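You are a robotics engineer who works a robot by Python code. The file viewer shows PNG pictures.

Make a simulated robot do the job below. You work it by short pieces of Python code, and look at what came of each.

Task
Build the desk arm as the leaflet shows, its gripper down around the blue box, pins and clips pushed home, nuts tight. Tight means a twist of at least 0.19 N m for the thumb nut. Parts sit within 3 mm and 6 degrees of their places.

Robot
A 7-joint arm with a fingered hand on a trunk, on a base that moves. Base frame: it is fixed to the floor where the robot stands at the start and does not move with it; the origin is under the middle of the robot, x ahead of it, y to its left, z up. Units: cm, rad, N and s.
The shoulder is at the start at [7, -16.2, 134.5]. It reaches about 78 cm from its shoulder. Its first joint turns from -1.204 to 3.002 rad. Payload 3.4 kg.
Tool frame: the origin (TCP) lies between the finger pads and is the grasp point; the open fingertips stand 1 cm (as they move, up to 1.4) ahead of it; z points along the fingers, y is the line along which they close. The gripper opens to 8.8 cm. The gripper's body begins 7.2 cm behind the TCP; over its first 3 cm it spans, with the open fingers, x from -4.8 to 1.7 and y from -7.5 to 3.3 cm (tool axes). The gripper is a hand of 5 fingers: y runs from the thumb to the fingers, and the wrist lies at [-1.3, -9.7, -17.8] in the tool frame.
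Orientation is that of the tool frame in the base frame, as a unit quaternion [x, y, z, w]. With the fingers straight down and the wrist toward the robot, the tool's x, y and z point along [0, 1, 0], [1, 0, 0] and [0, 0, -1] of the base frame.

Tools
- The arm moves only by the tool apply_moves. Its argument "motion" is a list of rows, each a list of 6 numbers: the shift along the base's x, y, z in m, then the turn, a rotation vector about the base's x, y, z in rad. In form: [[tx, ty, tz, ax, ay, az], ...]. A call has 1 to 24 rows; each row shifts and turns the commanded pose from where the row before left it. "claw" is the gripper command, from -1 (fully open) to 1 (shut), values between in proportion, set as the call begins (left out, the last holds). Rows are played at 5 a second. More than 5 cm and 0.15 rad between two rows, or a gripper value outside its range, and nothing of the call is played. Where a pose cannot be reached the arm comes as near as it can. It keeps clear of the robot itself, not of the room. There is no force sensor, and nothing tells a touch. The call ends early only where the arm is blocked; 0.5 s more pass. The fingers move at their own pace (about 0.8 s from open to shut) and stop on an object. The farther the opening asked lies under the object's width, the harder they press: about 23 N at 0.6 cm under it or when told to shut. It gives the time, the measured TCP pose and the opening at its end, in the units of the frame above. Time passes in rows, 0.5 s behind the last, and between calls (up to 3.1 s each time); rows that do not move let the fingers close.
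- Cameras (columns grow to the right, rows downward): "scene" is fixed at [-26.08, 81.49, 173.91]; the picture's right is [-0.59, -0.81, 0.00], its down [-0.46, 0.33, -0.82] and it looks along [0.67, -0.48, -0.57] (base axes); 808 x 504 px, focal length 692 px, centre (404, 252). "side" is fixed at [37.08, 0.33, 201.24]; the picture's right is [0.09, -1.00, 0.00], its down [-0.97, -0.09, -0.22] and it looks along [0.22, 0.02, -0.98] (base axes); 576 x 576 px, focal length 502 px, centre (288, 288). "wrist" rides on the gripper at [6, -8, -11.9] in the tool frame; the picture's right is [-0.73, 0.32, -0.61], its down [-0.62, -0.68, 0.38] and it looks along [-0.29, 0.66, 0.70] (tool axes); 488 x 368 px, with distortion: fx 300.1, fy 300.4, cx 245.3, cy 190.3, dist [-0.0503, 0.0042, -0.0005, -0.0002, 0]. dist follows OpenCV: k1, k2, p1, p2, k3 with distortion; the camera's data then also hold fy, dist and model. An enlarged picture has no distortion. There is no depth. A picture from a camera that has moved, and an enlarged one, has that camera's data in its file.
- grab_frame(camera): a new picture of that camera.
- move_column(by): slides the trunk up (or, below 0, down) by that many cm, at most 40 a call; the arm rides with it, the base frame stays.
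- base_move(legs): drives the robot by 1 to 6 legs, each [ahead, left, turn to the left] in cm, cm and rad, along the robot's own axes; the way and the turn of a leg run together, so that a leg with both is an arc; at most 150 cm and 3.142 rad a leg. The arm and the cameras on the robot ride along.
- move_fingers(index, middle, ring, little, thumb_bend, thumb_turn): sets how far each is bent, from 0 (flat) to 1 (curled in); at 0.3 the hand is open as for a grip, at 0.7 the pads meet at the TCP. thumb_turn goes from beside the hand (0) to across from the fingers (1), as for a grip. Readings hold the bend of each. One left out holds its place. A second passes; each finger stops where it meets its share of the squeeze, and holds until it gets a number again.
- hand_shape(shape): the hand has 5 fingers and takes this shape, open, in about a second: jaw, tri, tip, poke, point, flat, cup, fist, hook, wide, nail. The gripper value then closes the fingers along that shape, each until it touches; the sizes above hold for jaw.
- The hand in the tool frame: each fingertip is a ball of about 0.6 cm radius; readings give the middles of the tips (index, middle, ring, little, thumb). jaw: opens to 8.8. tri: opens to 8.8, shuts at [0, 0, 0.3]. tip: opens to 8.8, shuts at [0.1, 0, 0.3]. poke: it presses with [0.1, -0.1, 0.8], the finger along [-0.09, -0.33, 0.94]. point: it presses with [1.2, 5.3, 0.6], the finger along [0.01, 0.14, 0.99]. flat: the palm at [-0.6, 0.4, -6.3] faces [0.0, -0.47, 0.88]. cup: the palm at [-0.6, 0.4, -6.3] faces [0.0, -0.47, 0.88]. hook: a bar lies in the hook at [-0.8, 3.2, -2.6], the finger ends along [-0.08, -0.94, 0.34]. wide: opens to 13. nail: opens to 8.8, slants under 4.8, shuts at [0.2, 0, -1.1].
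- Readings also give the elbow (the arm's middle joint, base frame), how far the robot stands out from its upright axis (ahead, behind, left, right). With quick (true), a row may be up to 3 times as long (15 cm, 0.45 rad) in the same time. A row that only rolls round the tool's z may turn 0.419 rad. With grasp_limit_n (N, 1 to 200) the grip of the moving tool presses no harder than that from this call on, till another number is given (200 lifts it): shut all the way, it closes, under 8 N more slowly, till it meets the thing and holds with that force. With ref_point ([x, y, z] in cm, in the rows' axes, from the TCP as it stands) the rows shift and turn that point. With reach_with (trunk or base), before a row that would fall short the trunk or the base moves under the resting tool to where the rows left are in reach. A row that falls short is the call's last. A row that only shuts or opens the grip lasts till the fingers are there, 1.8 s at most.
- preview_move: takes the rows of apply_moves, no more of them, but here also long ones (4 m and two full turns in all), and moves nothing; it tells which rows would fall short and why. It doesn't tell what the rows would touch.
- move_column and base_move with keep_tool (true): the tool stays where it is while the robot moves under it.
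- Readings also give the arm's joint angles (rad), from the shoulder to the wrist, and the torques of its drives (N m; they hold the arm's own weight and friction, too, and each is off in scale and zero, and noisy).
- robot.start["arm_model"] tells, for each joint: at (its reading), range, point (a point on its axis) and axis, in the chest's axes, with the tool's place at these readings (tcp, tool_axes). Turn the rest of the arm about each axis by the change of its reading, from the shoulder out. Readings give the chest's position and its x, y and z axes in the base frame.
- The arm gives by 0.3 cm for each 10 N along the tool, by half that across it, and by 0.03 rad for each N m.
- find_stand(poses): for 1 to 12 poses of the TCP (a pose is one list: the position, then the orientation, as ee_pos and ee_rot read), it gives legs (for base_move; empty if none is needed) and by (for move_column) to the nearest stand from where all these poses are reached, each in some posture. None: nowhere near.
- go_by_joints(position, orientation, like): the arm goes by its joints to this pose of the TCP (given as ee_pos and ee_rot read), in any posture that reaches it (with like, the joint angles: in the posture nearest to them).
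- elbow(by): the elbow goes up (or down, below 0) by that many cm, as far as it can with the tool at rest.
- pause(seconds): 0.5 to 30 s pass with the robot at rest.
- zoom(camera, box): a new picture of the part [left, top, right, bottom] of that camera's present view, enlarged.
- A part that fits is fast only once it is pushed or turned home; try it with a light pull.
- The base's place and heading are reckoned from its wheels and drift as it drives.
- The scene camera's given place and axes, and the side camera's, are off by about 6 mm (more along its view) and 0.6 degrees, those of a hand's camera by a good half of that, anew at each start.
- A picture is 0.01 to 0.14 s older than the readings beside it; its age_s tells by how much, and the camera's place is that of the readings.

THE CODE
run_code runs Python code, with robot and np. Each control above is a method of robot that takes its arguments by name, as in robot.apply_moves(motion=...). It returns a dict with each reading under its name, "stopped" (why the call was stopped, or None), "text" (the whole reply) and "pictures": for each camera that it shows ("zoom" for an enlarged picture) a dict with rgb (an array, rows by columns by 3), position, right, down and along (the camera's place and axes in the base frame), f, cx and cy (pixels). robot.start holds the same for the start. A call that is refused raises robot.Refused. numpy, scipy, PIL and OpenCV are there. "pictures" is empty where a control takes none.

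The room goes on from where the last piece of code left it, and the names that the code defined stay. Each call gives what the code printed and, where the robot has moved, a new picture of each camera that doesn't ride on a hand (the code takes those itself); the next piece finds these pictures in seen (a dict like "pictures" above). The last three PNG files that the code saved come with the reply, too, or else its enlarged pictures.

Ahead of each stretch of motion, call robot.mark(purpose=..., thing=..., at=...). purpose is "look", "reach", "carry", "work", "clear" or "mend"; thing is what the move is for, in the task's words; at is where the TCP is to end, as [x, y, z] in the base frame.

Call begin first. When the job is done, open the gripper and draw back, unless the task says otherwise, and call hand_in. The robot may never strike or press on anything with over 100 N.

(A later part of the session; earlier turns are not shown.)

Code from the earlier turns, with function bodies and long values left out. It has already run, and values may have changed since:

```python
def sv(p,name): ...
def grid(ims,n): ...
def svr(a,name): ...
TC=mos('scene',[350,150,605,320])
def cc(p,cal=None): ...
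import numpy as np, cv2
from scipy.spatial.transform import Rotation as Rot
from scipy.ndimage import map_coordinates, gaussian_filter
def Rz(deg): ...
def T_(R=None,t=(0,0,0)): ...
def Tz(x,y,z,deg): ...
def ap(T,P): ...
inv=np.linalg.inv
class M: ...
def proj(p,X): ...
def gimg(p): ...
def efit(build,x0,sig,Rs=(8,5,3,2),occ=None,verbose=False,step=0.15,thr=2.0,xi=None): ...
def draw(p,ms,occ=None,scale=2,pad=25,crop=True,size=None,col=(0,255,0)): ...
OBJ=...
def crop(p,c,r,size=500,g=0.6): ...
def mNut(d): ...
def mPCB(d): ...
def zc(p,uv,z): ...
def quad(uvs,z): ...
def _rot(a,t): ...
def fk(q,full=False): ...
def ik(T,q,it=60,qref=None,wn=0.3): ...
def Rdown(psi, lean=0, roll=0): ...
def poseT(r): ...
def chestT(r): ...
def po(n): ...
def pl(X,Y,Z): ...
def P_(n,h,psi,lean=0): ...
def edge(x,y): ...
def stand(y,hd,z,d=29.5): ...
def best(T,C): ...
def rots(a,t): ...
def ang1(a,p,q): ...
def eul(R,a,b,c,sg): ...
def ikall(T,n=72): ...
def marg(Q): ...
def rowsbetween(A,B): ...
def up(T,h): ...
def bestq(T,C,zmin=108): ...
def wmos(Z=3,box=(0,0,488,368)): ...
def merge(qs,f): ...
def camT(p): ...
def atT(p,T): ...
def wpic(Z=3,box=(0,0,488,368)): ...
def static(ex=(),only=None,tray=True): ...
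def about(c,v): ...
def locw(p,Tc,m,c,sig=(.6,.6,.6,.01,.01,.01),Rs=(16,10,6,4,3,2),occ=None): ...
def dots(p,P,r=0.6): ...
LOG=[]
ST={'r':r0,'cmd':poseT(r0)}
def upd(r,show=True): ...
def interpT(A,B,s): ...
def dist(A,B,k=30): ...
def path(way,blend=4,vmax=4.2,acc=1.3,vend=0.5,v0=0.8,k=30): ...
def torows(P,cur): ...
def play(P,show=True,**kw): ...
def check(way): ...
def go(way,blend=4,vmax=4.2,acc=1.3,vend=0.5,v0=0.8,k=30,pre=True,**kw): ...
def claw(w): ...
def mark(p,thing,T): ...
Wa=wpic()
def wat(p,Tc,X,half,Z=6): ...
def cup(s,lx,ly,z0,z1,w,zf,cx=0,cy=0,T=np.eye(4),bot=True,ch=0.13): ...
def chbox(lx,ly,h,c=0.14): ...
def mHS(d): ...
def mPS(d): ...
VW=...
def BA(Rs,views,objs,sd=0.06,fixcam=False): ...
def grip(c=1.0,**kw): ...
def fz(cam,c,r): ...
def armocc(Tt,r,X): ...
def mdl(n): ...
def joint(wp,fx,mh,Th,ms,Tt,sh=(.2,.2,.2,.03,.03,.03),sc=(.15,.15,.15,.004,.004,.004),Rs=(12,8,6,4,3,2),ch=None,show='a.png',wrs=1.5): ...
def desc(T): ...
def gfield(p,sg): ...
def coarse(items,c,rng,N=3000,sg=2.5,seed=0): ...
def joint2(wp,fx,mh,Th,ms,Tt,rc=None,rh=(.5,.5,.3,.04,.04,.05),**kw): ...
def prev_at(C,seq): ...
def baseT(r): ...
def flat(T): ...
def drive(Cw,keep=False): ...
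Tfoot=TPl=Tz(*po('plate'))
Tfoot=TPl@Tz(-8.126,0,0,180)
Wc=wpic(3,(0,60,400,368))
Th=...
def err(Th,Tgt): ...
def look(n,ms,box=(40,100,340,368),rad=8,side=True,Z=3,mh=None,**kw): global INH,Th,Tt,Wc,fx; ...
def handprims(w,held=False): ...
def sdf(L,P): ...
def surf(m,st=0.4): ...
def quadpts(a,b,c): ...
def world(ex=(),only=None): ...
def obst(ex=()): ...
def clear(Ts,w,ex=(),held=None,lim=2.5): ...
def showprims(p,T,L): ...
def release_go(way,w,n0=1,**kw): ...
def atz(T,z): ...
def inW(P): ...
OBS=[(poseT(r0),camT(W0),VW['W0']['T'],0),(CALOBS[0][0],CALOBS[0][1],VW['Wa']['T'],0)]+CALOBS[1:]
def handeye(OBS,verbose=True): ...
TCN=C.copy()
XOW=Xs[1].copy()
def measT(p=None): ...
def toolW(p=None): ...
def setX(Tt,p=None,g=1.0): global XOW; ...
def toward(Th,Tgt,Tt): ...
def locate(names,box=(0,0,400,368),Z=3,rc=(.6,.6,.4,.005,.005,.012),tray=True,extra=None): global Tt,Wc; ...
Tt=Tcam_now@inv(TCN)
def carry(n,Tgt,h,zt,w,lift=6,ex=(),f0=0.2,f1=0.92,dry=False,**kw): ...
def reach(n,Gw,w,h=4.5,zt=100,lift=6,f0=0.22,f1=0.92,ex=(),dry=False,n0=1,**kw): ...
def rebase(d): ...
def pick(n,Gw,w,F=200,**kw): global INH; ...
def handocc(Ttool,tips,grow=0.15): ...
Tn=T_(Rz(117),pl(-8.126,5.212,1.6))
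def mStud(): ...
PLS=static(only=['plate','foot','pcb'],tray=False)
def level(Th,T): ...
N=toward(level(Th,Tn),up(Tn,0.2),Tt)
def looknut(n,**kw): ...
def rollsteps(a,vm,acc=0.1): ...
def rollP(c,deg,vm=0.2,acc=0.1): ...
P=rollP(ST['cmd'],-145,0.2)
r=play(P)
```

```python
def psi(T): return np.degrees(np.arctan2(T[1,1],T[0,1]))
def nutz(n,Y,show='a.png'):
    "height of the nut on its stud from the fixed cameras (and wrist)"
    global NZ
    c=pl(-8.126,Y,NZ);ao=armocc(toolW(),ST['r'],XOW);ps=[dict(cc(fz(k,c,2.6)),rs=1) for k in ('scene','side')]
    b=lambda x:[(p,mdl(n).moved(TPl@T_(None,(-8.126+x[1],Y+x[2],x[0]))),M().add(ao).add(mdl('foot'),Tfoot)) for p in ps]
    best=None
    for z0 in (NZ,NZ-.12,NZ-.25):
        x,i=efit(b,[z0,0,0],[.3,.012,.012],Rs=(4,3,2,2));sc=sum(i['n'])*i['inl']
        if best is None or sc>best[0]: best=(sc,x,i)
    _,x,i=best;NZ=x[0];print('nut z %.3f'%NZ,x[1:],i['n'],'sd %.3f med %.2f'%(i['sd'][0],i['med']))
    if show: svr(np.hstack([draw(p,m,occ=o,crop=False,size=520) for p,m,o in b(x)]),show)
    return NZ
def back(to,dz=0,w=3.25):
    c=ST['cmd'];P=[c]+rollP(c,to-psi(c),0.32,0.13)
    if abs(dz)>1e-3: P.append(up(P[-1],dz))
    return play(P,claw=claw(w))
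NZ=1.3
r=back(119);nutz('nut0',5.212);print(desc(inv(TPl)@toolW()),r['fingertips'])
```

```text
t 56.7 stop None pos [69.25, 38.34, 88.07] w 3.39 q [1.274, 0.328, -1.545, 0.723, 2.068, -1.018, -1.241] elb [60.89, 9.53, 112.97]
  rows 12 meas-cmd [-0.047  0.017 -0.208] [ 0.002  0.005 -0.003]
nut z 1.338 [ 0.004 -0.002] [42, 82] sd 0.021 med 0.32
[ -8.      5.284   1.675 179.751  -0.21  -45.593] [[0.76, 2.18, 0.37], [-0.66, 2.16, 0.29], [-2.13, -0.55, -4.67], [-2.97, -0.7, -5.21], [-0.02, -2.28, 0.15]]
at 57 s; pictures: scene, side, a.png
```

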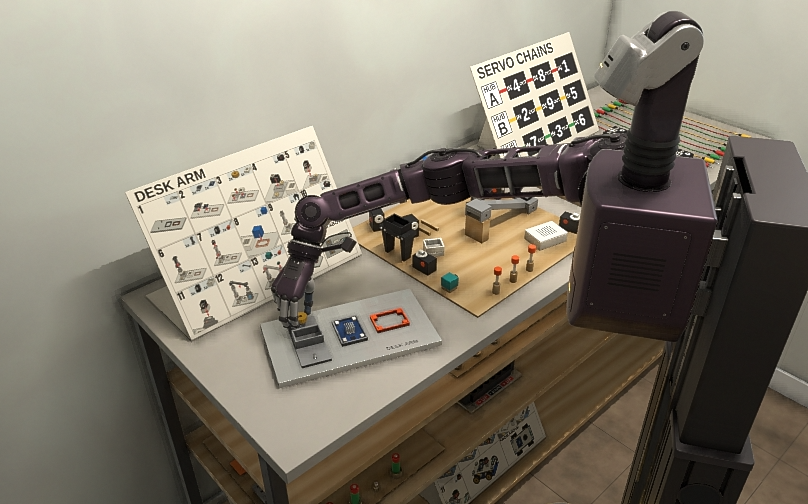

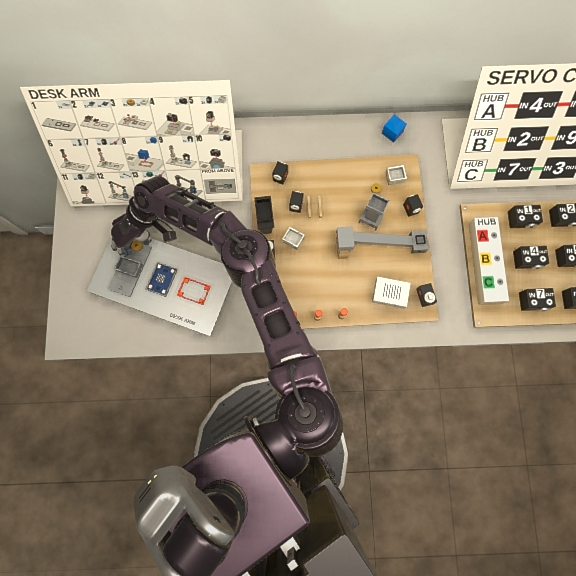

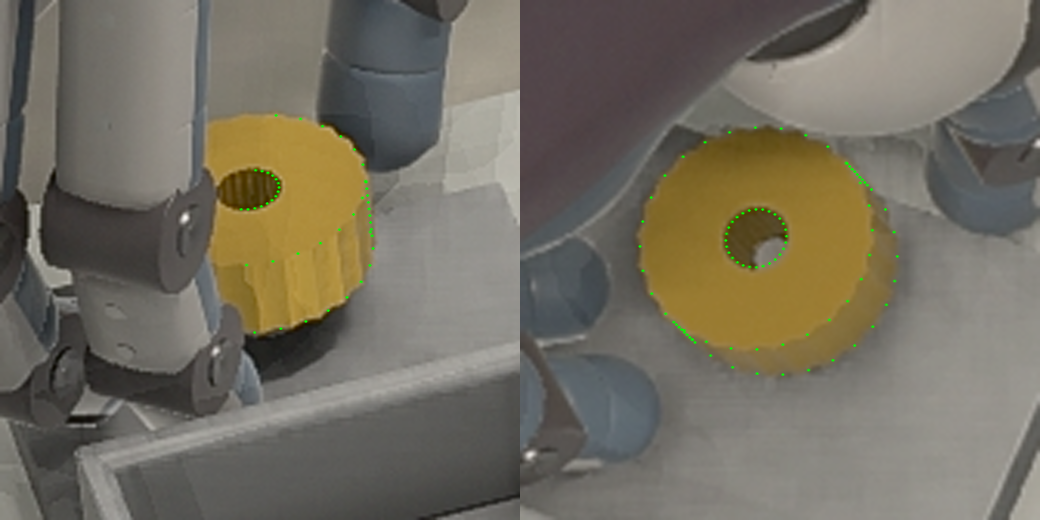

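```python
def stroke(deg,F=14,vm=0.24):
    c=ST['cmd'];r=play([c]+rollP(c,deg,vm,0.11),claw=1.0,grasp_limit_n=F,show=False);e=rowsbetween(ST['cmd'],poseT(r))
    print('stroke end t',r['time'],'tq',r['joint torques'],'w',r['gripper_width'],'dev',np.array(e[:3])*100,np.array(e[3:]),'tips',np.array(r['fingertips'])[[0,1,4]].ravel());return r
c=ST['cmd'];d=XOW[:3,:3]@TPl[:3,:3]@np.array([-0.06,-0.05,0.3])
r=play([T_(None,d)@c],show=False)
for k in range(3):
    r=stroke(-137)
    if r['stopped']: break
    r=back(119);nutz('nut0',5.212)
```

```text
stroke end t 61.1 tq [19.47, -1.2, 3.98, -2.21, -0.67, 0.34, 0.18] w 1.47 dev [-0.044  0.106 -0.268] [ 0.006 -0.011  0.003] tips [ 0.69  1.36  0.24 -0.79  1.31  0.36 -0.02 -1.49  0.19]
t 64.7 stop None pos [69.37, 38.58, 88.5] w 3.25 q [1.283, 0.326, -1.552, 0.728, 2.073, -1.016, -1.236] elb [60.53, 9.64, 113.23]
  rows 11 meas-cmd [ 0.106  0.186 -0.078] [ 0.003  0.003 -0.003]
nut z 1.300 [ 0.002 -0.003] [56, 82] sd 0.018 med 0.31
stroke end t 68.7 tq [19.76, 0.29, 3.6, -2.02, -0.45, -0.05, 0.06] w 1.54 dev [ 0.016  0.086 -0.198] [ 0.001 -0.01   0.008] tips [ 0.75  1.29  0.29 -0.81  1.28  0.26 -0.1  -1.54  0.19]
t 72.5 stop None pos [69.16, 38.52, 88.49] w 3.24 q [1.276, 0.332, -1.545, 0.735, 2.063, -1.016, -1.23] elb [60.86, 9.33, 113.18]
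  rows 11 meas-cmd [-0.104  0.126 -0.088] [ 0.004  0.006 -0.003]
nut z 1.265 [ 0.003 -0.001] [50, 83] sd 0.019 med 0.32
stroke end t 75.9 tq [20.72, 0.54, 3.66, -2.23, -0.97, 0.28, 0.28] w 1.52 dev [-0.044 -0.074 -0.078] [ 0.003 -0.006  0.003] tips [ 0.7   1.32  0.34 -0.79  1.26  0.34 -0.25 -1.49  0.15]
t 79.5 stop None pos [69.18, 38.51, 88.54] w 3.32 q [1.279, 0.321, -1.553, 0.712, 2.08, -1.023, -1.248] elb [60.98, 9.97, 113.37]
  rows 11 meas-cmd [-0.084  0.116 -0.038] [0.002 0.007 0.001]
nut z 1.229 [ 0.003 -0.002] [57, 83] sd 0.018 med 0.30
at 79 s; pictures: scene, side, a.png
```

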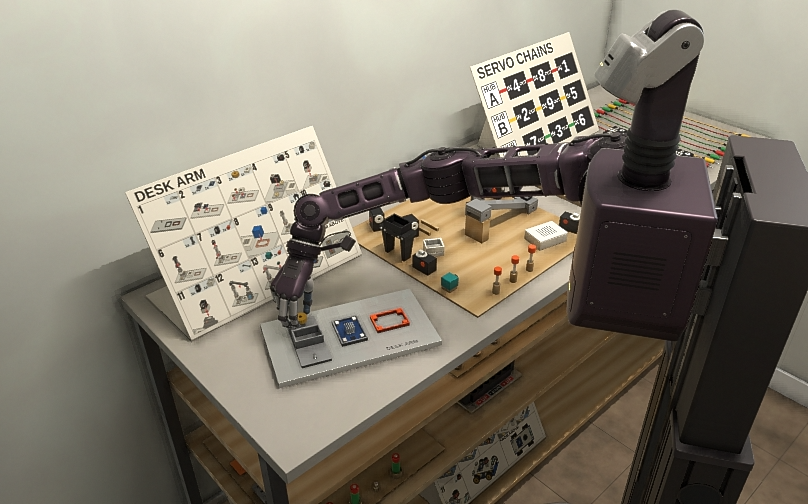

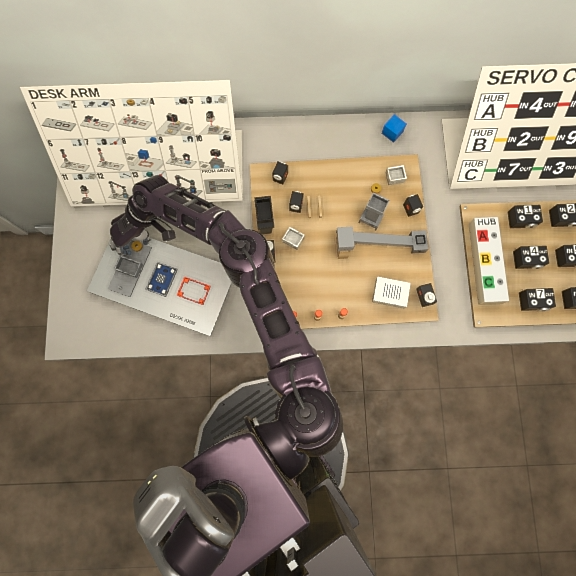

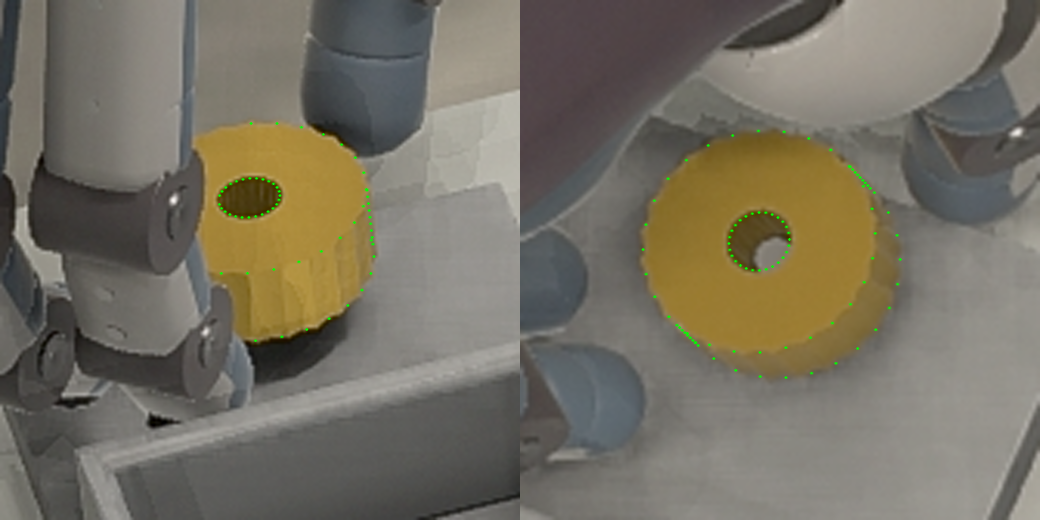

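```python
THB=np.array([0.03,-2.33,0.2])
def orbitP(Y,ps_,R,zt,n,N=12,ph0=180,off=(0,0,0),dz=0):
    Rt=Rdown(ps_);out=[]
    for k in range(n+1):
        ph=np.radians(ps_+ph0-360*k/N);c=pl(-8.126,Y,zt+dz*k/max(n,1))+R*np.array([np.cos(ph),np.sin(ph),0])
        T=XOW@T_(Rt,c-Rt@THB);T[:3,3]-=off;out.append(T)
    return out
OFF=np.array([-0.03,0.08,-0.07])
O=orbitP(5.212,55,1.9,1.68,18,off=OFF)
c=ST['cmd'];mid=T_(O[0][:3,:3],c[:3,3])
P=rollP(c,55-psi(c),0.32,0.13)+O[:18]
print(len(P),np.array(torows(P,c))[:8]);clear(inW(P),3.3,['nut0','plate'])
for T in inW(O[:12:2]): clear(T,3.3,['nut0','plate'])
check(P[:24])
```

```text
24 [[ 0.     0.     0.     0.     0.    -0.082]
 [ 0.     0.     0.     0.     0.    -0.192]
 [ 0.     0.     0.     0.     0.    -0.284]
 [ 0.     0.     0.     0.    -0.    -0.284]
 [ 0.     0.     0.     0.    -0.    -0.192]
 [ 0.     0.     0.     0.    -0.    -0.082]
 [ 0.003  0.003 -0.002  0.001  0.001 -0.011]
 [-0.006  0.008  0.     0.     0.     0.   ]]
clearance {'foot': (0.29, 21)} of 24
clearance {'foot': (0.29, 0)} of 1
clearance {'foot': (0.3, 0)} of 1
clearance {'foot': (0.31, 0)} of 1
clearance {'foot': (0.29, 0)} of 1
clearance {'foot': (0.55, 0)} of 1
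clearance {'foot': (0.3, 0)} of 1
preview: every row is in reach
at 79 s; pictures: scene, side
```

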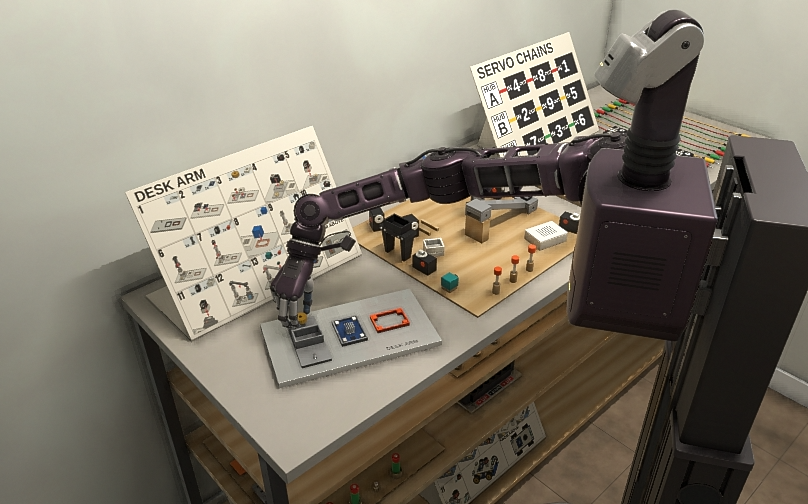

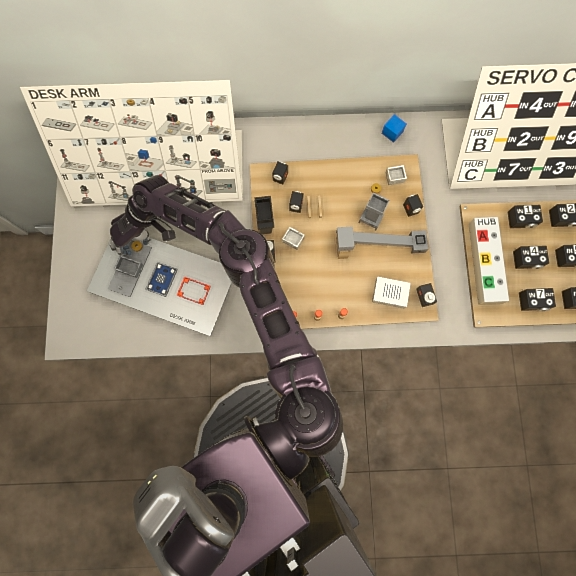

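```python
P=rollP(c,55-psi(c),0.32,0.13)+O[:13]
r=play(P);print(r['joint torques'],r['fingertips'])
nutz('nut0',5.212,'b.png')
locate(['plate','foot','pcb'],box=(0,40,360,368),tray=False,rc=(.3,.3,.3,.004,.004,.006));print('thumb in plate',ap(inv(TPl)@Tt,THB))
```

```text
t 83.7 stop None pos [69.54, 38.66, 88.3] w 3.29 q [1.388, 0.463, -1.845, 1.356, 0.89, -0.742, 1.023] elb [63.01, 6.04, 115.91]
  rows 19 meas-cmd [ 0.021 -0.073 -0.045] [ 0.003 -0.001 -0.005]
[17.16, -0.13, 4.9, -0.01, -0.1, 0.31, 0.05] [[0.67, 2.17, 0.29], [-0.69, 2.27, 0.29], [-2.09, -0.54, -4.67], [-3.05, -0.66, -5.13], [0.0, -2.28, 0.32]]
nut z 1.222 [ 0.002 -0.   ] [77, 0] sd 0.017 med 0.24
fit cam [ 0.006 -0.014 -0.01  -0.    -0.002 -0.003] part [0. 0. 0. 0. 0. 0.] n [497] med 0.20 inl 0.86 sd [0. 0. 0. 0. 0. 0.]
tool [ 69.249  39.267  88.357 179.818  -0.089 144.643] resid [ 0.002  0.186 -0.114 -0.061  0.019 -0.112]
thumb in plate [-6.479  4.581  1.626]
at 84 s; pictures: scene, side, b.png, a.png
```

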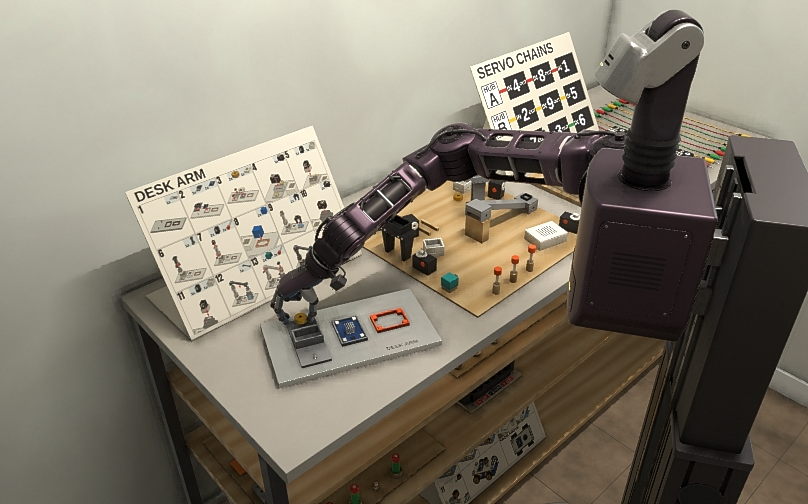

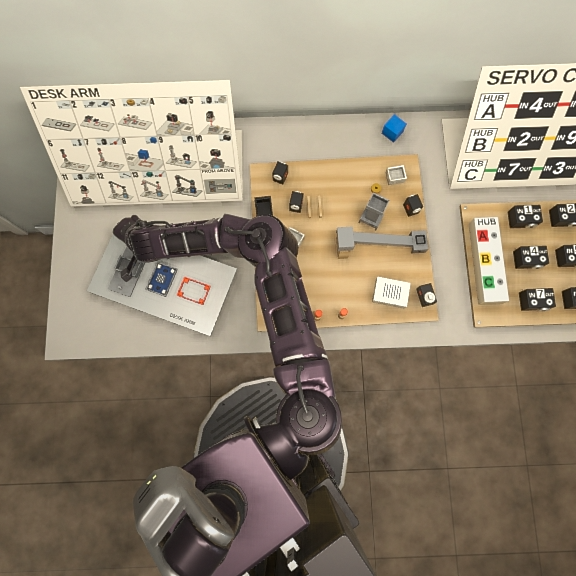

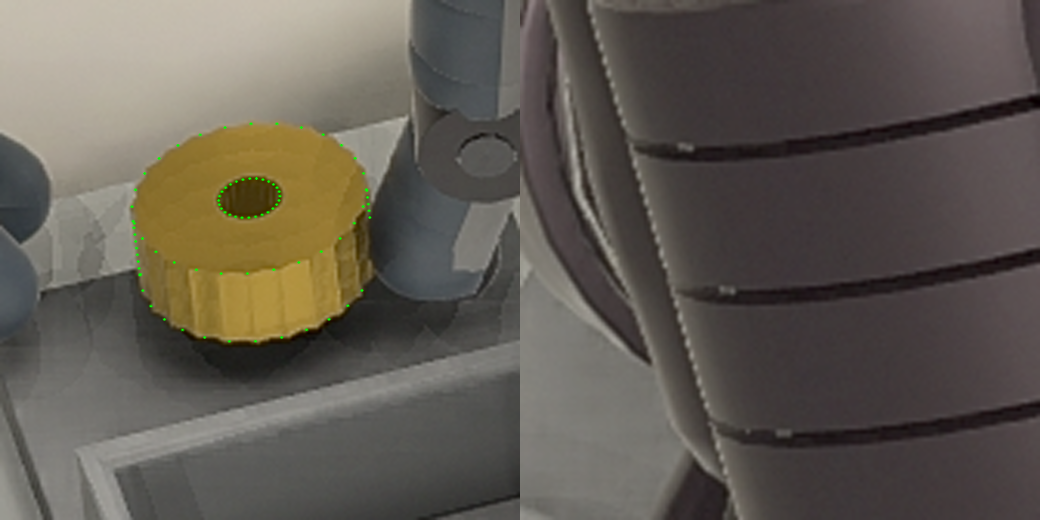

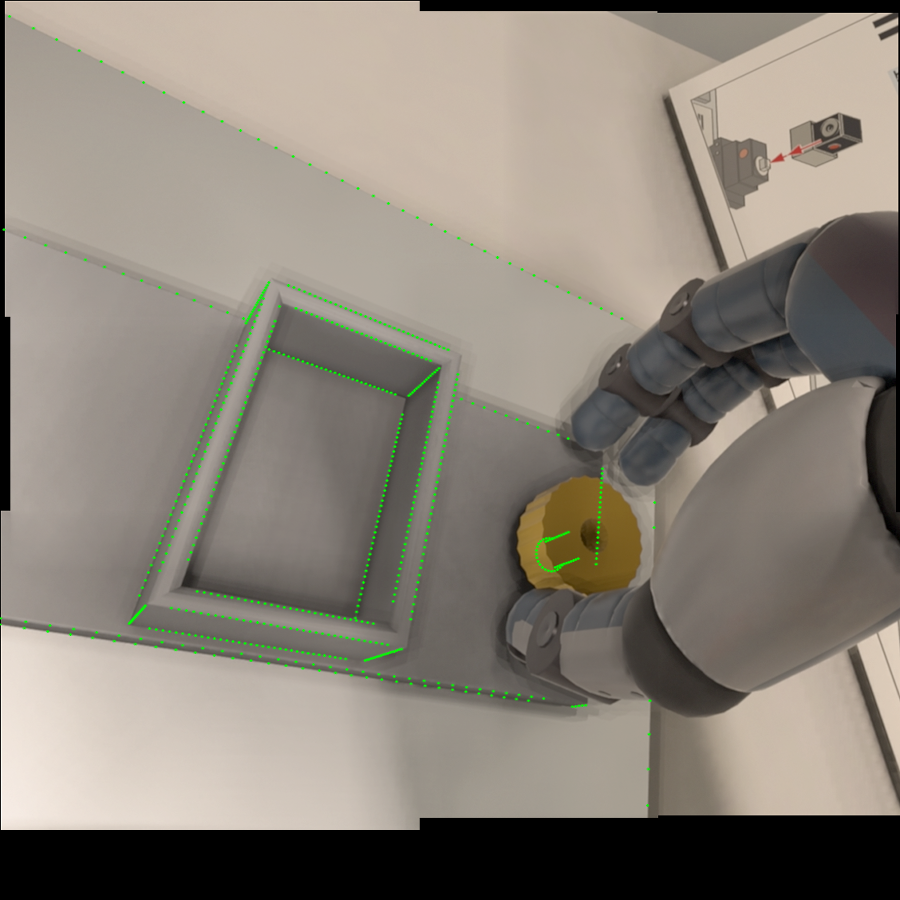

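```python
OBS.pop()
O=orbitP(5.212,55,1.68,1.66,12,off=OFF)
r=play(O);print(r['joint torques'],r['fingertips'])
nutz('nut0',5.212,'b.png')
def platecheck(show=None,ex=None):
    ps=[cc(fz(k,pl(0,0,0),16)) for k in ('scene','side')];ao=armocc(toolW(),ST['r'],XOW);o=M().add(ao).add(world(only=ex or ['foot','pcb']))
    b=lambda x:[(p,mdl('plate').moved(TPl@Tz(x[0],x[1],0,x[2])),o) for p in ps]
    x,i=efit(b,[0,0,0],[.3,.3,1],Rs=(8,5,3,2));print('plate shift',x,i['n'],i['inl'])
    if show: svr(np.hstack([draw(p,m,occ=o,crop=False,size=750) for p,m,o in b(x)]),show)
    return x
platecheck()
```

```text
t 86.9 stop None pos [69.67, 38.87, 88.21] w 3.46 q [1.401, 0.456, -1.868, 1.346, 0.904, -0.728, 1.026] elb [62.98, 6.05, 116.25]
  rows 13 meas-cmd [ 0.023 -0.042 -0.116] [ 0.003 -0.001 -0.005]
[16.97, 0.27, 4.87, -0.62, -0.2, 0.69, 0.03] [[0.67, 2.17, 0.29], [-0.69, 2.27, 0.29], [-2.09, -0.54, -4.67], [-3.05, -0.66, -5.13], [-0.01, -2.39, 0.17]]
nut z 1.223 [ 0.001 -0.   ] [74, 0] sd 0.018 med 0.23
plate shift [ 0.001  0.    -0.006] [951, 859] 0.9403314917127071
at 87 s; pictures: scene, side, b.png
```

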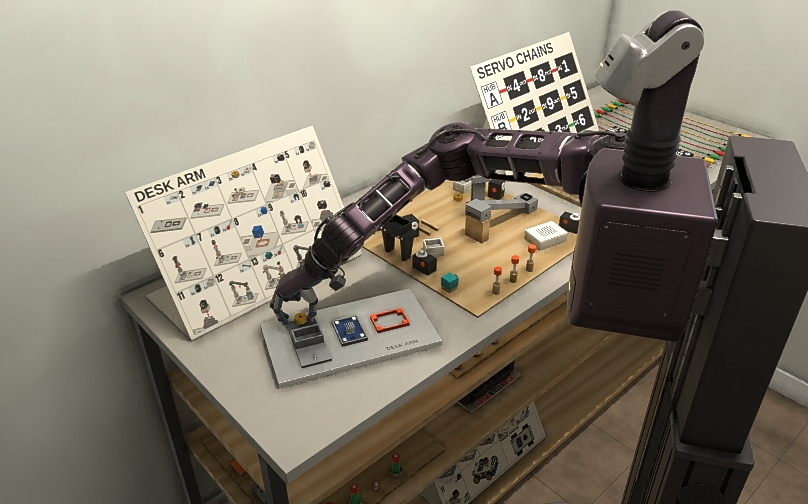

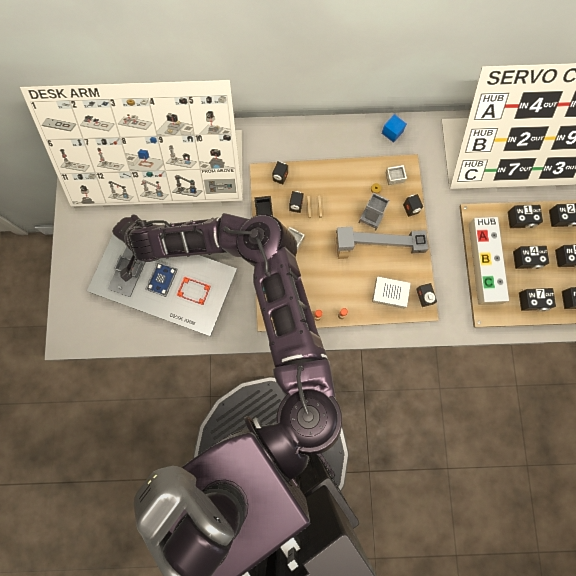

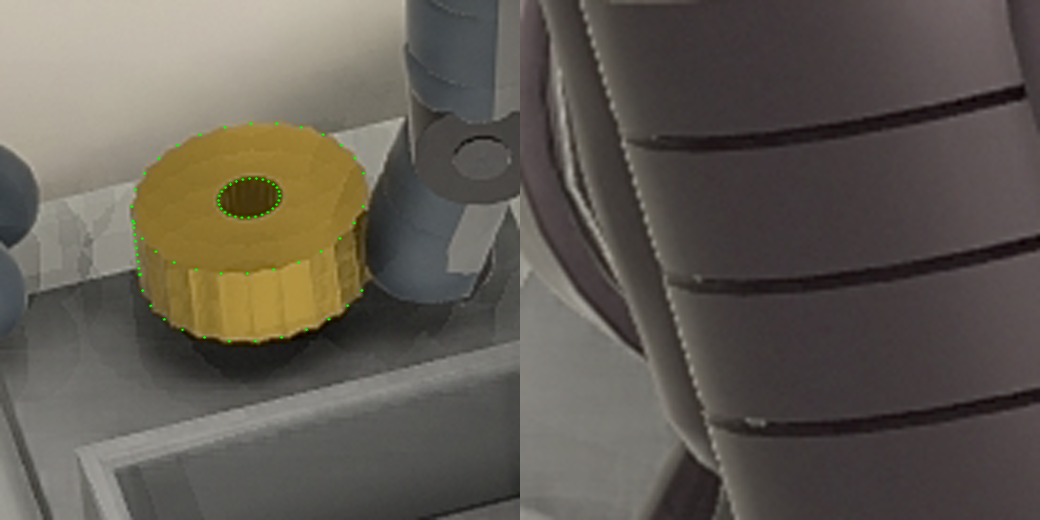

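```python
c1_=np.array([89.0,-16.56,86.3]);c0_=np.array([93.32,-14.1,86.3])
a=fz('scene',(c0_+c1_)/2,5);b=fz('scene',pl(-8.126,5.212,1.2),3)
pa=atT(Wa,VW['Wa']['T']);u=proj(pa,c0_).astype(int);wa=cv2.resize(Wa['rgb'][u[1]-45:u[1]+45,u[0]-45:u[0]+45],(500,500),interpolation=cv2.INTER_CUBIC)
w6=wat(Wc,toolW()@TCN,pl(-8.126,5.212,1.3),(38,30));w6=cv2.resize(w6['rgb'],(500,400))
g=lambda im:(255*(im/255.)**0.45).astype(np.uint8)
svr(grid([crop(a,c1_,2.2,500,.45),crop(a,c0_,2.2,500,.45),crop(TC,c0_,2.2,500,.45),crop(b,pl(-8.126,5.212,1.2),2.2,500,.45),g(wa),np.vstack([g(w6),np.zeros((100,500,3),np.uint8)])],3),'a.png')
for l in LOG[-12:]: print(l['time'],l['joint torques'],l['fingertips'][4],l['bend'])
```

```text
49.6 [16.94, 0.7, 3.4, -0.57, 0.18, 0.64, -0.13] [0.05, -1.66, 0.18] [0.64, 0.63, 1.0, 1.0, 0.62, 1.0]
52.9 [17.05, -0.3, 2.26, -1.81, -0.26, 0.13, 0.1] [0.05, -1.66, 0.18] [0.64, 0.63, 1.0, 1.0, 0.61, 1.0]
56.7 [18.57, 0.21, 3.78, 0.2, 0.44, 0.13, -0.02] [-0.02, -2.28, 0.15] [0.55, 0.55, 0.95, 0.96, 0.55, 1.0]
57.3 [18.33, -0.01, 3.64, -0.04, 0.41, 0.11, -0.01] [-0.02, -2.28, 0.15] [0.55, 0.55, 0.95, 0.96, 0.55, 1.0]
61.1 [19.47, -1.2, 3.98, -2.21, -0.67, 0.34, 0.18] [-0.02, -1.49, 0.19] [0.63, 0.64, 1.0, 1.0, 0.62, 1.0]
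64.7 [17.85, 0.6, 3.48, 0.25, 0.31, 0.31, -0.02] [-0.03, -2.26, 0.32] [0.55, 0.55, 0.95, 0.96, 0.55, 1.0]
68.7 [19.76, 0.29, 3.6, -2.02, -0.45, -0.05, 0.06] [-0.1, -1.54, 0.19] [0.64, 0.65, 1.0, 1.0, 0.62, 1.0]
72.5 [18.61, 0.88, 3.25, 0.32, 0.33, 0.31, 0.08] [0.05, -2.32, 0.31] [0.56, 0.55, 0.95, 0.97, 0.55, 1.0]
75.9 [20.72, 0.54, 3.66, -2.23, -0.97, 0.28, 0.28] [-0.25, -1.49, 0.15] [0.63, 0.65, 1.0, 1.0, 0.62, 1.0]
79.5 [18.53, 0.22, 3.11, -0.11, 0.31, 0.15, 0.0] [0.0, -2.35, 0.26] [0.56, 0.55, 0.95, 0.96, 0.55, 1.0]
83.7 [17.16, -0.13, 4.9, -0.01, -0.1, 0.31, 0.05] [0.0, -2.28, 0.32] [0.56, 0.55, 0.95, 0.96, 0.55, 1.0]
86.9 [16.97, 0.27, 4.87, -0.62, -0.2, 0.69, 0.03] [-0.01, -2.39, 0.17] [0.56, 0.55, 0.95, 0.96, 0.53, 1.0]
at 87 s; pictures: a.png
```

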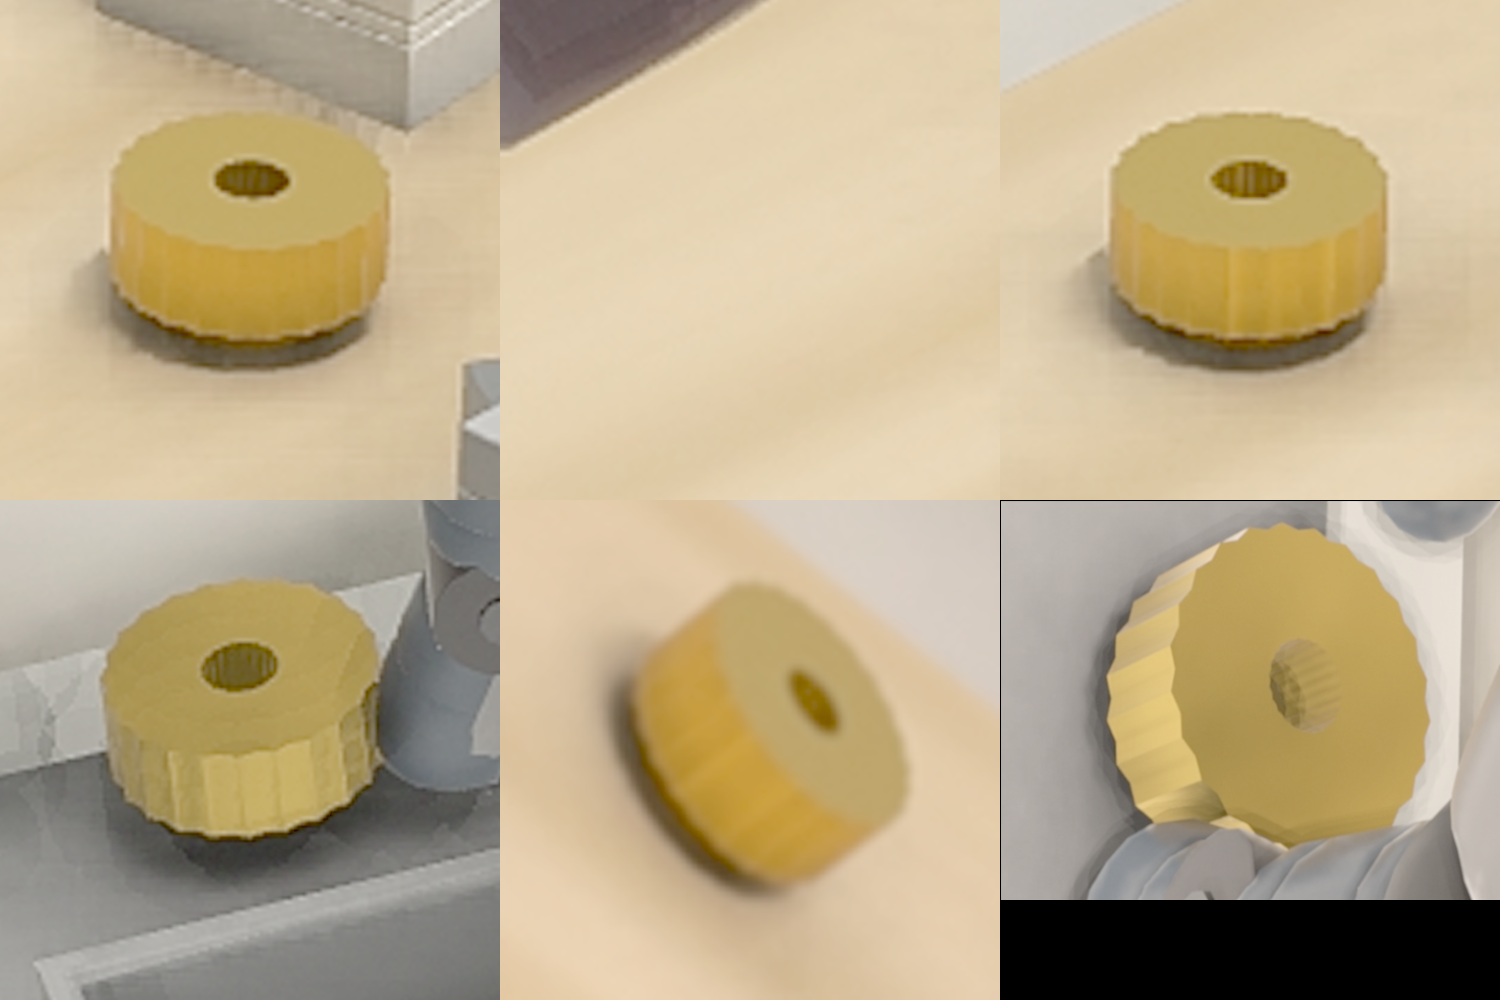

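```python
def centreT(Y,ps_,zt,off=OFF):
    T=XOW@T_(Rdown(ps_),pl(-8.126,Y,zt));T[:3,3]-=off;return T
r=play([centreT(5.212,55,1.95)],show=False)
r=stroke(-73);r=back(119);nutz('nut0',5.212)
r=stroke(-137);r=back(119);nutz('nut0',5.212)
```

```text
stroke end t 91.5 tq [18.43, 0.16, 3.46, -1.2, -0.38, -0.27, 0.1] w 1.62 dev [-0.044 -0.081 -0.135] [ 0.005 -0.003 -0.001] tips [ 0.79  1.27  0.26 -0.66  1.45  0.28 -0.01 -1.57  0.23]
t 95.0 stop None pos [69.2, 38.32, 88.34] w 3.3 q [1.269, 0.332, -1.527, 0.731, 2.058, -1.021, -1.236] elb [60.69, 9.47, 112.94]
  rows 11 meas-cmd [-0.044 -0.081 -0.075] [ 0.006  0.014 -0.003]
nut z 1.210 [ 0.003 -0.002] [42, 83] sd 0.020 med 0.32
stroke end t 98.4 tq [19.0, -0.26, 3.13, -2.63, -0.68, -0.13, 0.18] w 1.59 dev [-0.074  0.079 -0.115] [ 0.001 -0.003 -0.002] tips [ 0.83  1.25  0.34 -0.66  1.35  0.34 -0.1  -1.57  0.19]
t 102.6 stop None pos [69.22, 38.46, 88.4] w 3.3 q [1.274, 0.319, -1.553, 0.707, 2.079, -1.016, -1.248] elb [60.75, 9.59, 113.16]
  rows 11 meas-cmd [-0.024  0.059 -0.015] [-0.     0.006 -0.005]
nut z 1.174 [ 0.004 -0.001] [52, 83] sd 0.018 med 0.32
at 103 s; pictures: scene, side, a.png
```

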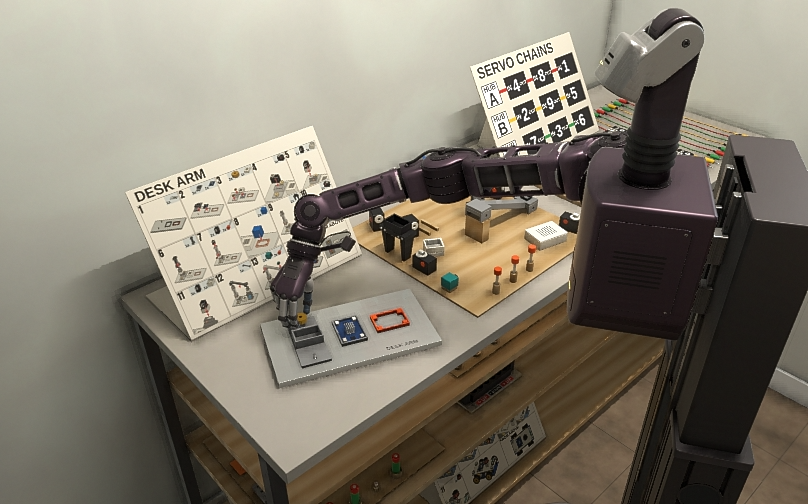

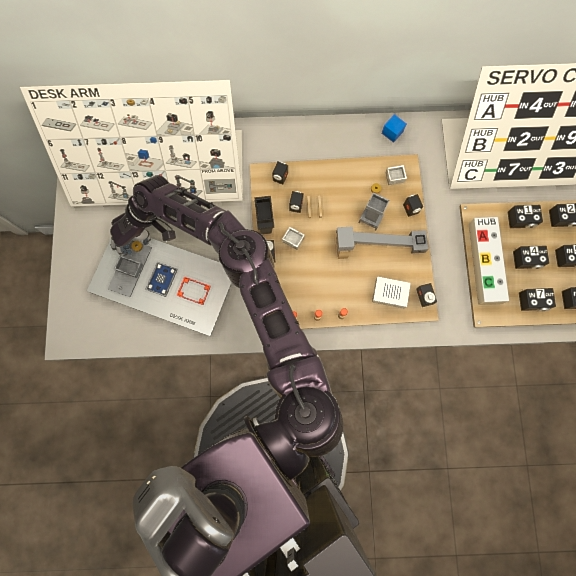

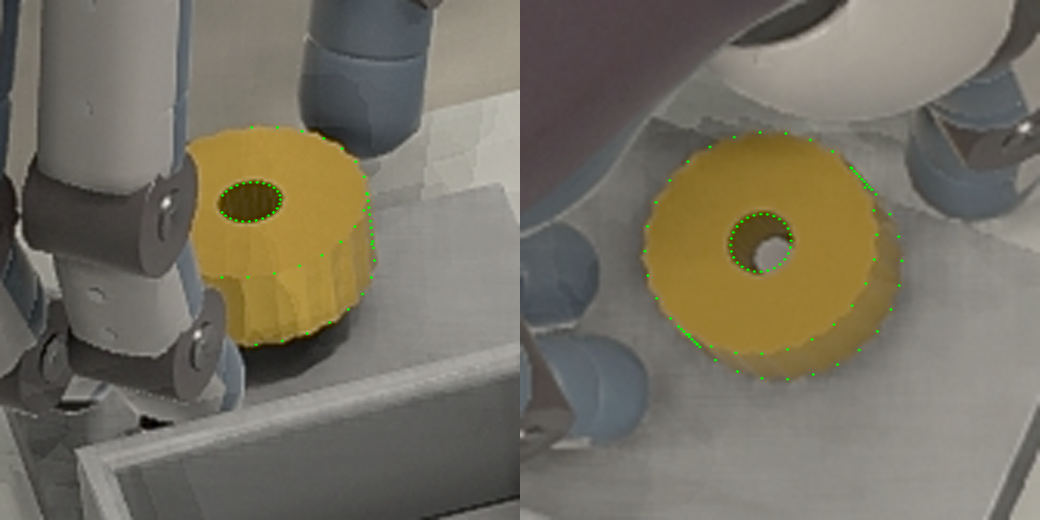

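```python
for k in range(6):
    z0=NZ;r=stroke(-137)
    if r['stopped']: break
    r=back(119);nutz('nut0',5.212)
    if z0-NZ<0.028: break
```

```text
stroke end t 106.5 tq [20.31, -1.75, 3.91, -2.6, -1.0, 1.07, 0.37] w 1.57 dev [-0.144 -0.201 -0.125] [ 0.005 -0.006  0.003] tips [ 0.65  1.37  0.33 -0.76  1.22  0.34 -0.09 -1.43  0.18]
t 110.0 stop None pos [69.24, 38.44, 88.31] w 3.25 q [1.278, 0.325, -1.55, 0.717, 2.077, -1.019, -1.25] elb [60.86, 9.75, 113.58]
  rows 11 meas-cmd [-0.004  0.039 -0.105] [0.002 0.006 0.005]
nut z 1.136 [ 0.002 -0.002] [48, 83] sd 0.019 med 0.34
stroke end t 113.8 tq [18.53, -1.18, 3.78, -2.18, -0.58, 0.65, 0.26] w 1.52 dev [-0.064  0.009 -0.125] [ 0.006 -0.007  0.003] tips [ 0.68  1.24  0.32 -0.66  1.12  0.28  0.01 -1.54  0.22]
t 117.2 stop None pos [69.2, 38.51, 88.29] w 3.29 q [1.281, 0.323, -1.567, 0.716, 2.094, -1.018, -1.255] elb [60.8, 9.57, 113.61]
  rows 11 meas-cmd [-0.044  0.109 -0.125] [0.002 0.006 0.003]
nut z 1.098 [ 0.004 -0.   ] [50, 83] sd 0.019 med 0.35
stroke end t 120.7 tq [18.23, 0.14, 3.16, -2.34, -0.42, -0.67, 0.04] w 1.72 dev [-0.024 -0.041 -0.145] [0.    0.001 0.   ] tips [ 0.64  1.3   0.26 -0.77  1.27  0.25 -0.09 -1.53  0.21]
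t 124.2 stop None pos [69.16, 38.39, 88.37] w 3.41 q [1.267, 0.321, -1.525, 0.714, 2.053, -1.028, -1.246] elb [60.8, 9.57, 113.31]
  rows 11 meas-cmd [-0.084 -0.011 -0.045] [0.002 0.004 0.003]
nut z 1.067 [ 0.005 -0.   ] [44, 82] sd 0.021 med 0.34
stroke end t 127.6 tq [19.47, -0.43, 3.65, -2.4, -0.68, 0.0, 0.12] w 1.53 dev [ 0.076  0.019 -0.155] [ 0.004 -0.004  0.   ] tips [ 0.78  1.22  0.31 -0.75  1.27  0.26 -0.07 -1.75  0.22]
t 131.1 stop None pos [69.23, 38.37, 88.23] w 3.27 q [1.271, 0.325, -1.548, 0.719, 2.073, -1.014, -1.251] elb [60.77, 9.54, 113.6]
  rows 11 meas-cmd [-0.014 -0.031 -0.185] [0.006 0.003 0.003]
nut z 1.035 [ 0.004 -0.002] [43, 83] sd 0.022 med 0.34
stroke end t 134.6 tq [18.54, -0.44, 3.51, -1.2, -0.32, -0.01, 0.05] w 1.54 dev [ 0.066 -0.011 -0.155] [-0.002 -0.003  0.   ] tips [ 0.72  1.32  0.4  -0.7   1.31  0.27 -0.03 -1.63  0.24]
t 138.3 stop None pos [69.23, 38.4, 88.37] w 3.18 q [1.269, 0.328, -1.531, 0.726, 2.054, -1.021, -1.239] elb [60.75, 9.53, 113.03]
  rows 11 meas-cmd [-0.014 -0.001 -0.045] [0.003 0.002 0.001]
nut z 0.995 [ 0.003 -0.001] [47, 82] sd 0.019 med 0.30
stroke end t 142.2 tq [17.66, -1.32, 3.48, -1.72, -0.25, -0.09, 0.12] w 1.47 dev [ 0.016  0.169 -0.155] [ 0.004 -0.004  0.005] tips [ 0.77  1.22  0.22 -0.74  1.37  0.27  0.   -1.54  0.22]
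t 146.4 stop None pos [69.27, 38.39, 88.42] w 3.12 q [1.276, 0.319, -1.553, 0.703, 2.084, -1.019, -1.262] elb [60.77, 9.38, 113.04]
  rows 11 meas-cmd [ 0.026 -0.011  0.005] [0.004 0.005 0.003]
nut z 0.973 [ 0.002 -0.   ] [50, 83] sd 0.019 med 0.34
at 146 s; pictures: scene, side, a.png
```

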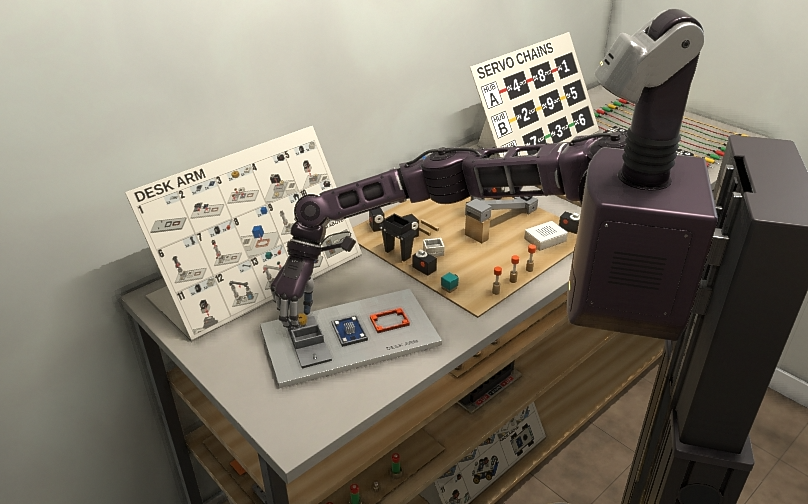

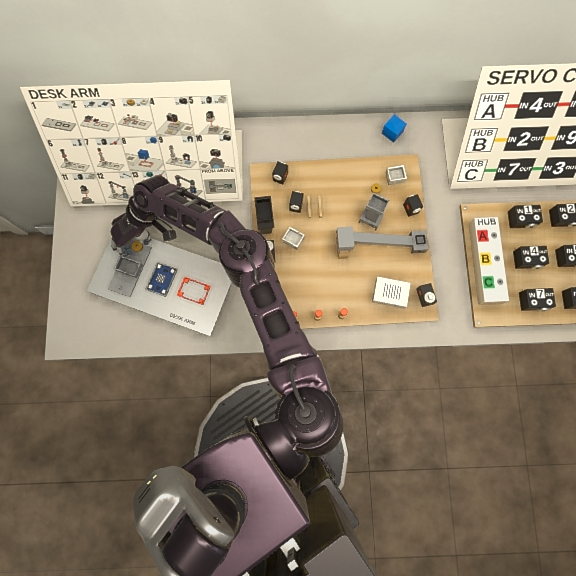

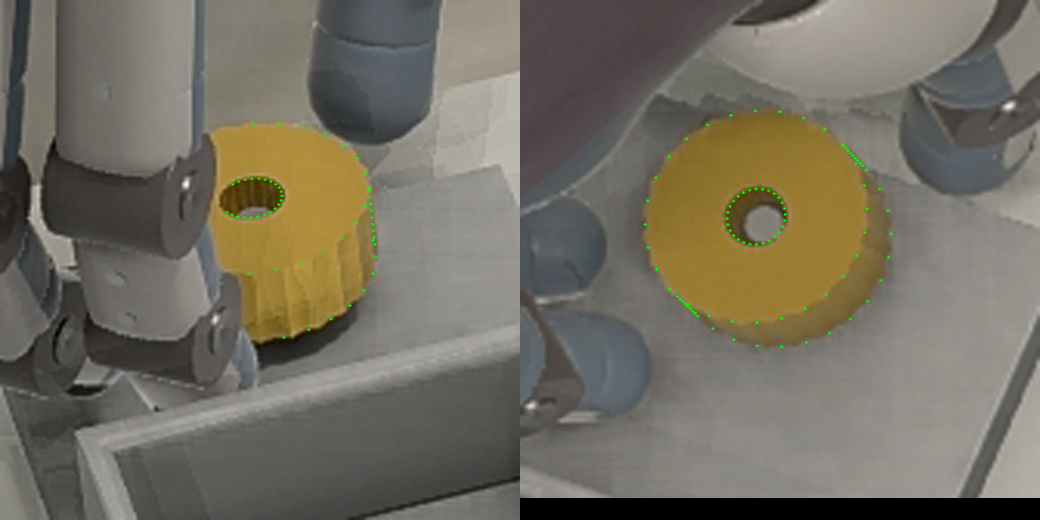

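```python
def knurl(Y,show=None):
    "knurl phase seen by the wrist camera, in the world"
    Tt=toolW();c=pl(-8.126,Y,NZ);w=wat(None,Tt@TCN,c+[0,0,.6],(40,30));Tt=toolW(w);ho=handocc(Tt,ST['r']['fingertips'],0.15)
    b=lambda x:[(dict(atT(w,Tt@TCN),rs=3),mdl('nut0').moved(T_(None,c+x)),ho)]
    x,i=efit(b,[0,0,0],[.15,.15,.15],Rs=(8,6,4,3,2));p=b(x)[0][0];c=c+x+[0,0,OBJ['nut0'][1][1]]
    an=np.radians(np.arange(0,360,1.));rs=np.arange(1.05,1.33,0.005);Q=c+rs[None,:,None]*np.stack([np.cos(an),np.sin(an),0*an],1)[:,None,:]
    uv=proj(p,Q)-.5;g=gimg(w);V=np.stack([map_coordinates(g[:,:,k],[uv[...,1],uv[...,0]],order=1) for k in range(3)],-1);Gd=np.linalg.norm(V[:,4:]-V[:,:-4],axis=2)
    rr=rs[2:-2][Gd.argmax(1)];ok=~ho.hides(Q[:,30],Tt[:3,3]*0+p['position'])&(Gd.max(1)>6)&(np.abs(rr-1.19)<.08)
    from scipy.ndimage import median_filter
    d=(rr-median_filter(rr,21,mode='wrap')).clip(-.04,.04)*ok;F=np.array([(d*np.exp(-1j*k*an)).sum() for k in range(14,36)]);k=14+np.abs(F).argmax()
    ph=(-np.degrees(np.angle(F[NT-14]))/NT)%(360/NT);print('teeth',k,'phase %.1f'%ph,'amp %.2f'%np.abs(F[NT-14]),'n',ok.sum(),'psi %.1f'%psi(Tt),'in hand %.1f'%((ph-psi(Tt))%(360/NT)))
    if show: sv(w,show)
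    return ph
NT=24
def twist(r,r0_):
    q=np.array(r['joint angles']);F,Pj,A=fk(q,True);Rc=chestT(r)[:3,:3]
    J=np.vstack([Rc@np.cross(A,F[:3,3]-Pj).T/100,Rc@A.T]);sg=np.array([1.0,.8,.5,.5,.15,.15,.035])
    d=np.array(r['joint torques'])-np.array(r0_['joint torques']);Aq=J.T/sg[:,None];pr=np.diag(1/np.array([10,10,10,.1,.1,1.])**2)
    Cv=inv(Aq.T@Aq+pr);w=Cv@Aq.T@(d/sg);print('wrench',w,'sd twist %.3f'%np.sqrt(Cv[5,5]));return w
r=play([up(ST['cmd'],-0.15)],show=False)
rb=upd(robot.apply_moves(motion=[[0]*6],claw=1.0,grasp_limit_n=200));print(rb['joint torques'],rb['fingertips'])
knurl(5.212,'a.png')
r=play(rollP(ST['cmd'],-37.5,0.15));print(r['joint torques'],r['fingertips']);twist(r,rb);knurl(5.212,'b.png')
```

```text
t 148.4 stop None pos [69.37, 38.45, 88.16] w 1.48 q [1.271, 0.318, -1.55, 0.698, 2.084, -1.019, -1.267] elb [61.24, 9.91, 113.39]
[18.11, 1.19, 3.0, 0.71, 0.43, -0.44, 0.13] [[0.82, 1.39, 0.44], [-0.7, 1.14, 0.3], [-2.12, -0.56, -5.11], [-2.97, -0.71, -5.58], [-0.03, -1.55, 0.18]]
teeth 24 phase 1.3 amp 1.75 n 219 psi 119.8 in hand 1.5
t 150.1 stop None pos [69.21, 38.48, 88.11] w 1.29 q [1.48, 0.463, -2.018, 1.23, 1.639, -0.436, 0.037] elb [63.26, 6.16, 118.21]
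  rows 6 meas-cmd [-0.034  0.079 -0.155] [0.001 0.004 0.008]
[18.58, 1.93, 4.58, -2.61, -0.11, 1.02, 0.03] [[0.66, 1.18, 0.32], [-0.71, 1.3, 0.36], [-2.08, -0.42, -5.55], [-3.06, -0.49, -6.03], [-0.41, -1.53, 0.18]]
wrench [ 8.04   9.17  -3.85   0.027  0.026 -0.019] sd twist 0.083
teeth 24 phase 1.8 amp 1.70 n 178 psi 82.5 in hand 9.3
at 150 s; pictures: scene, side, a.png, b.png
```

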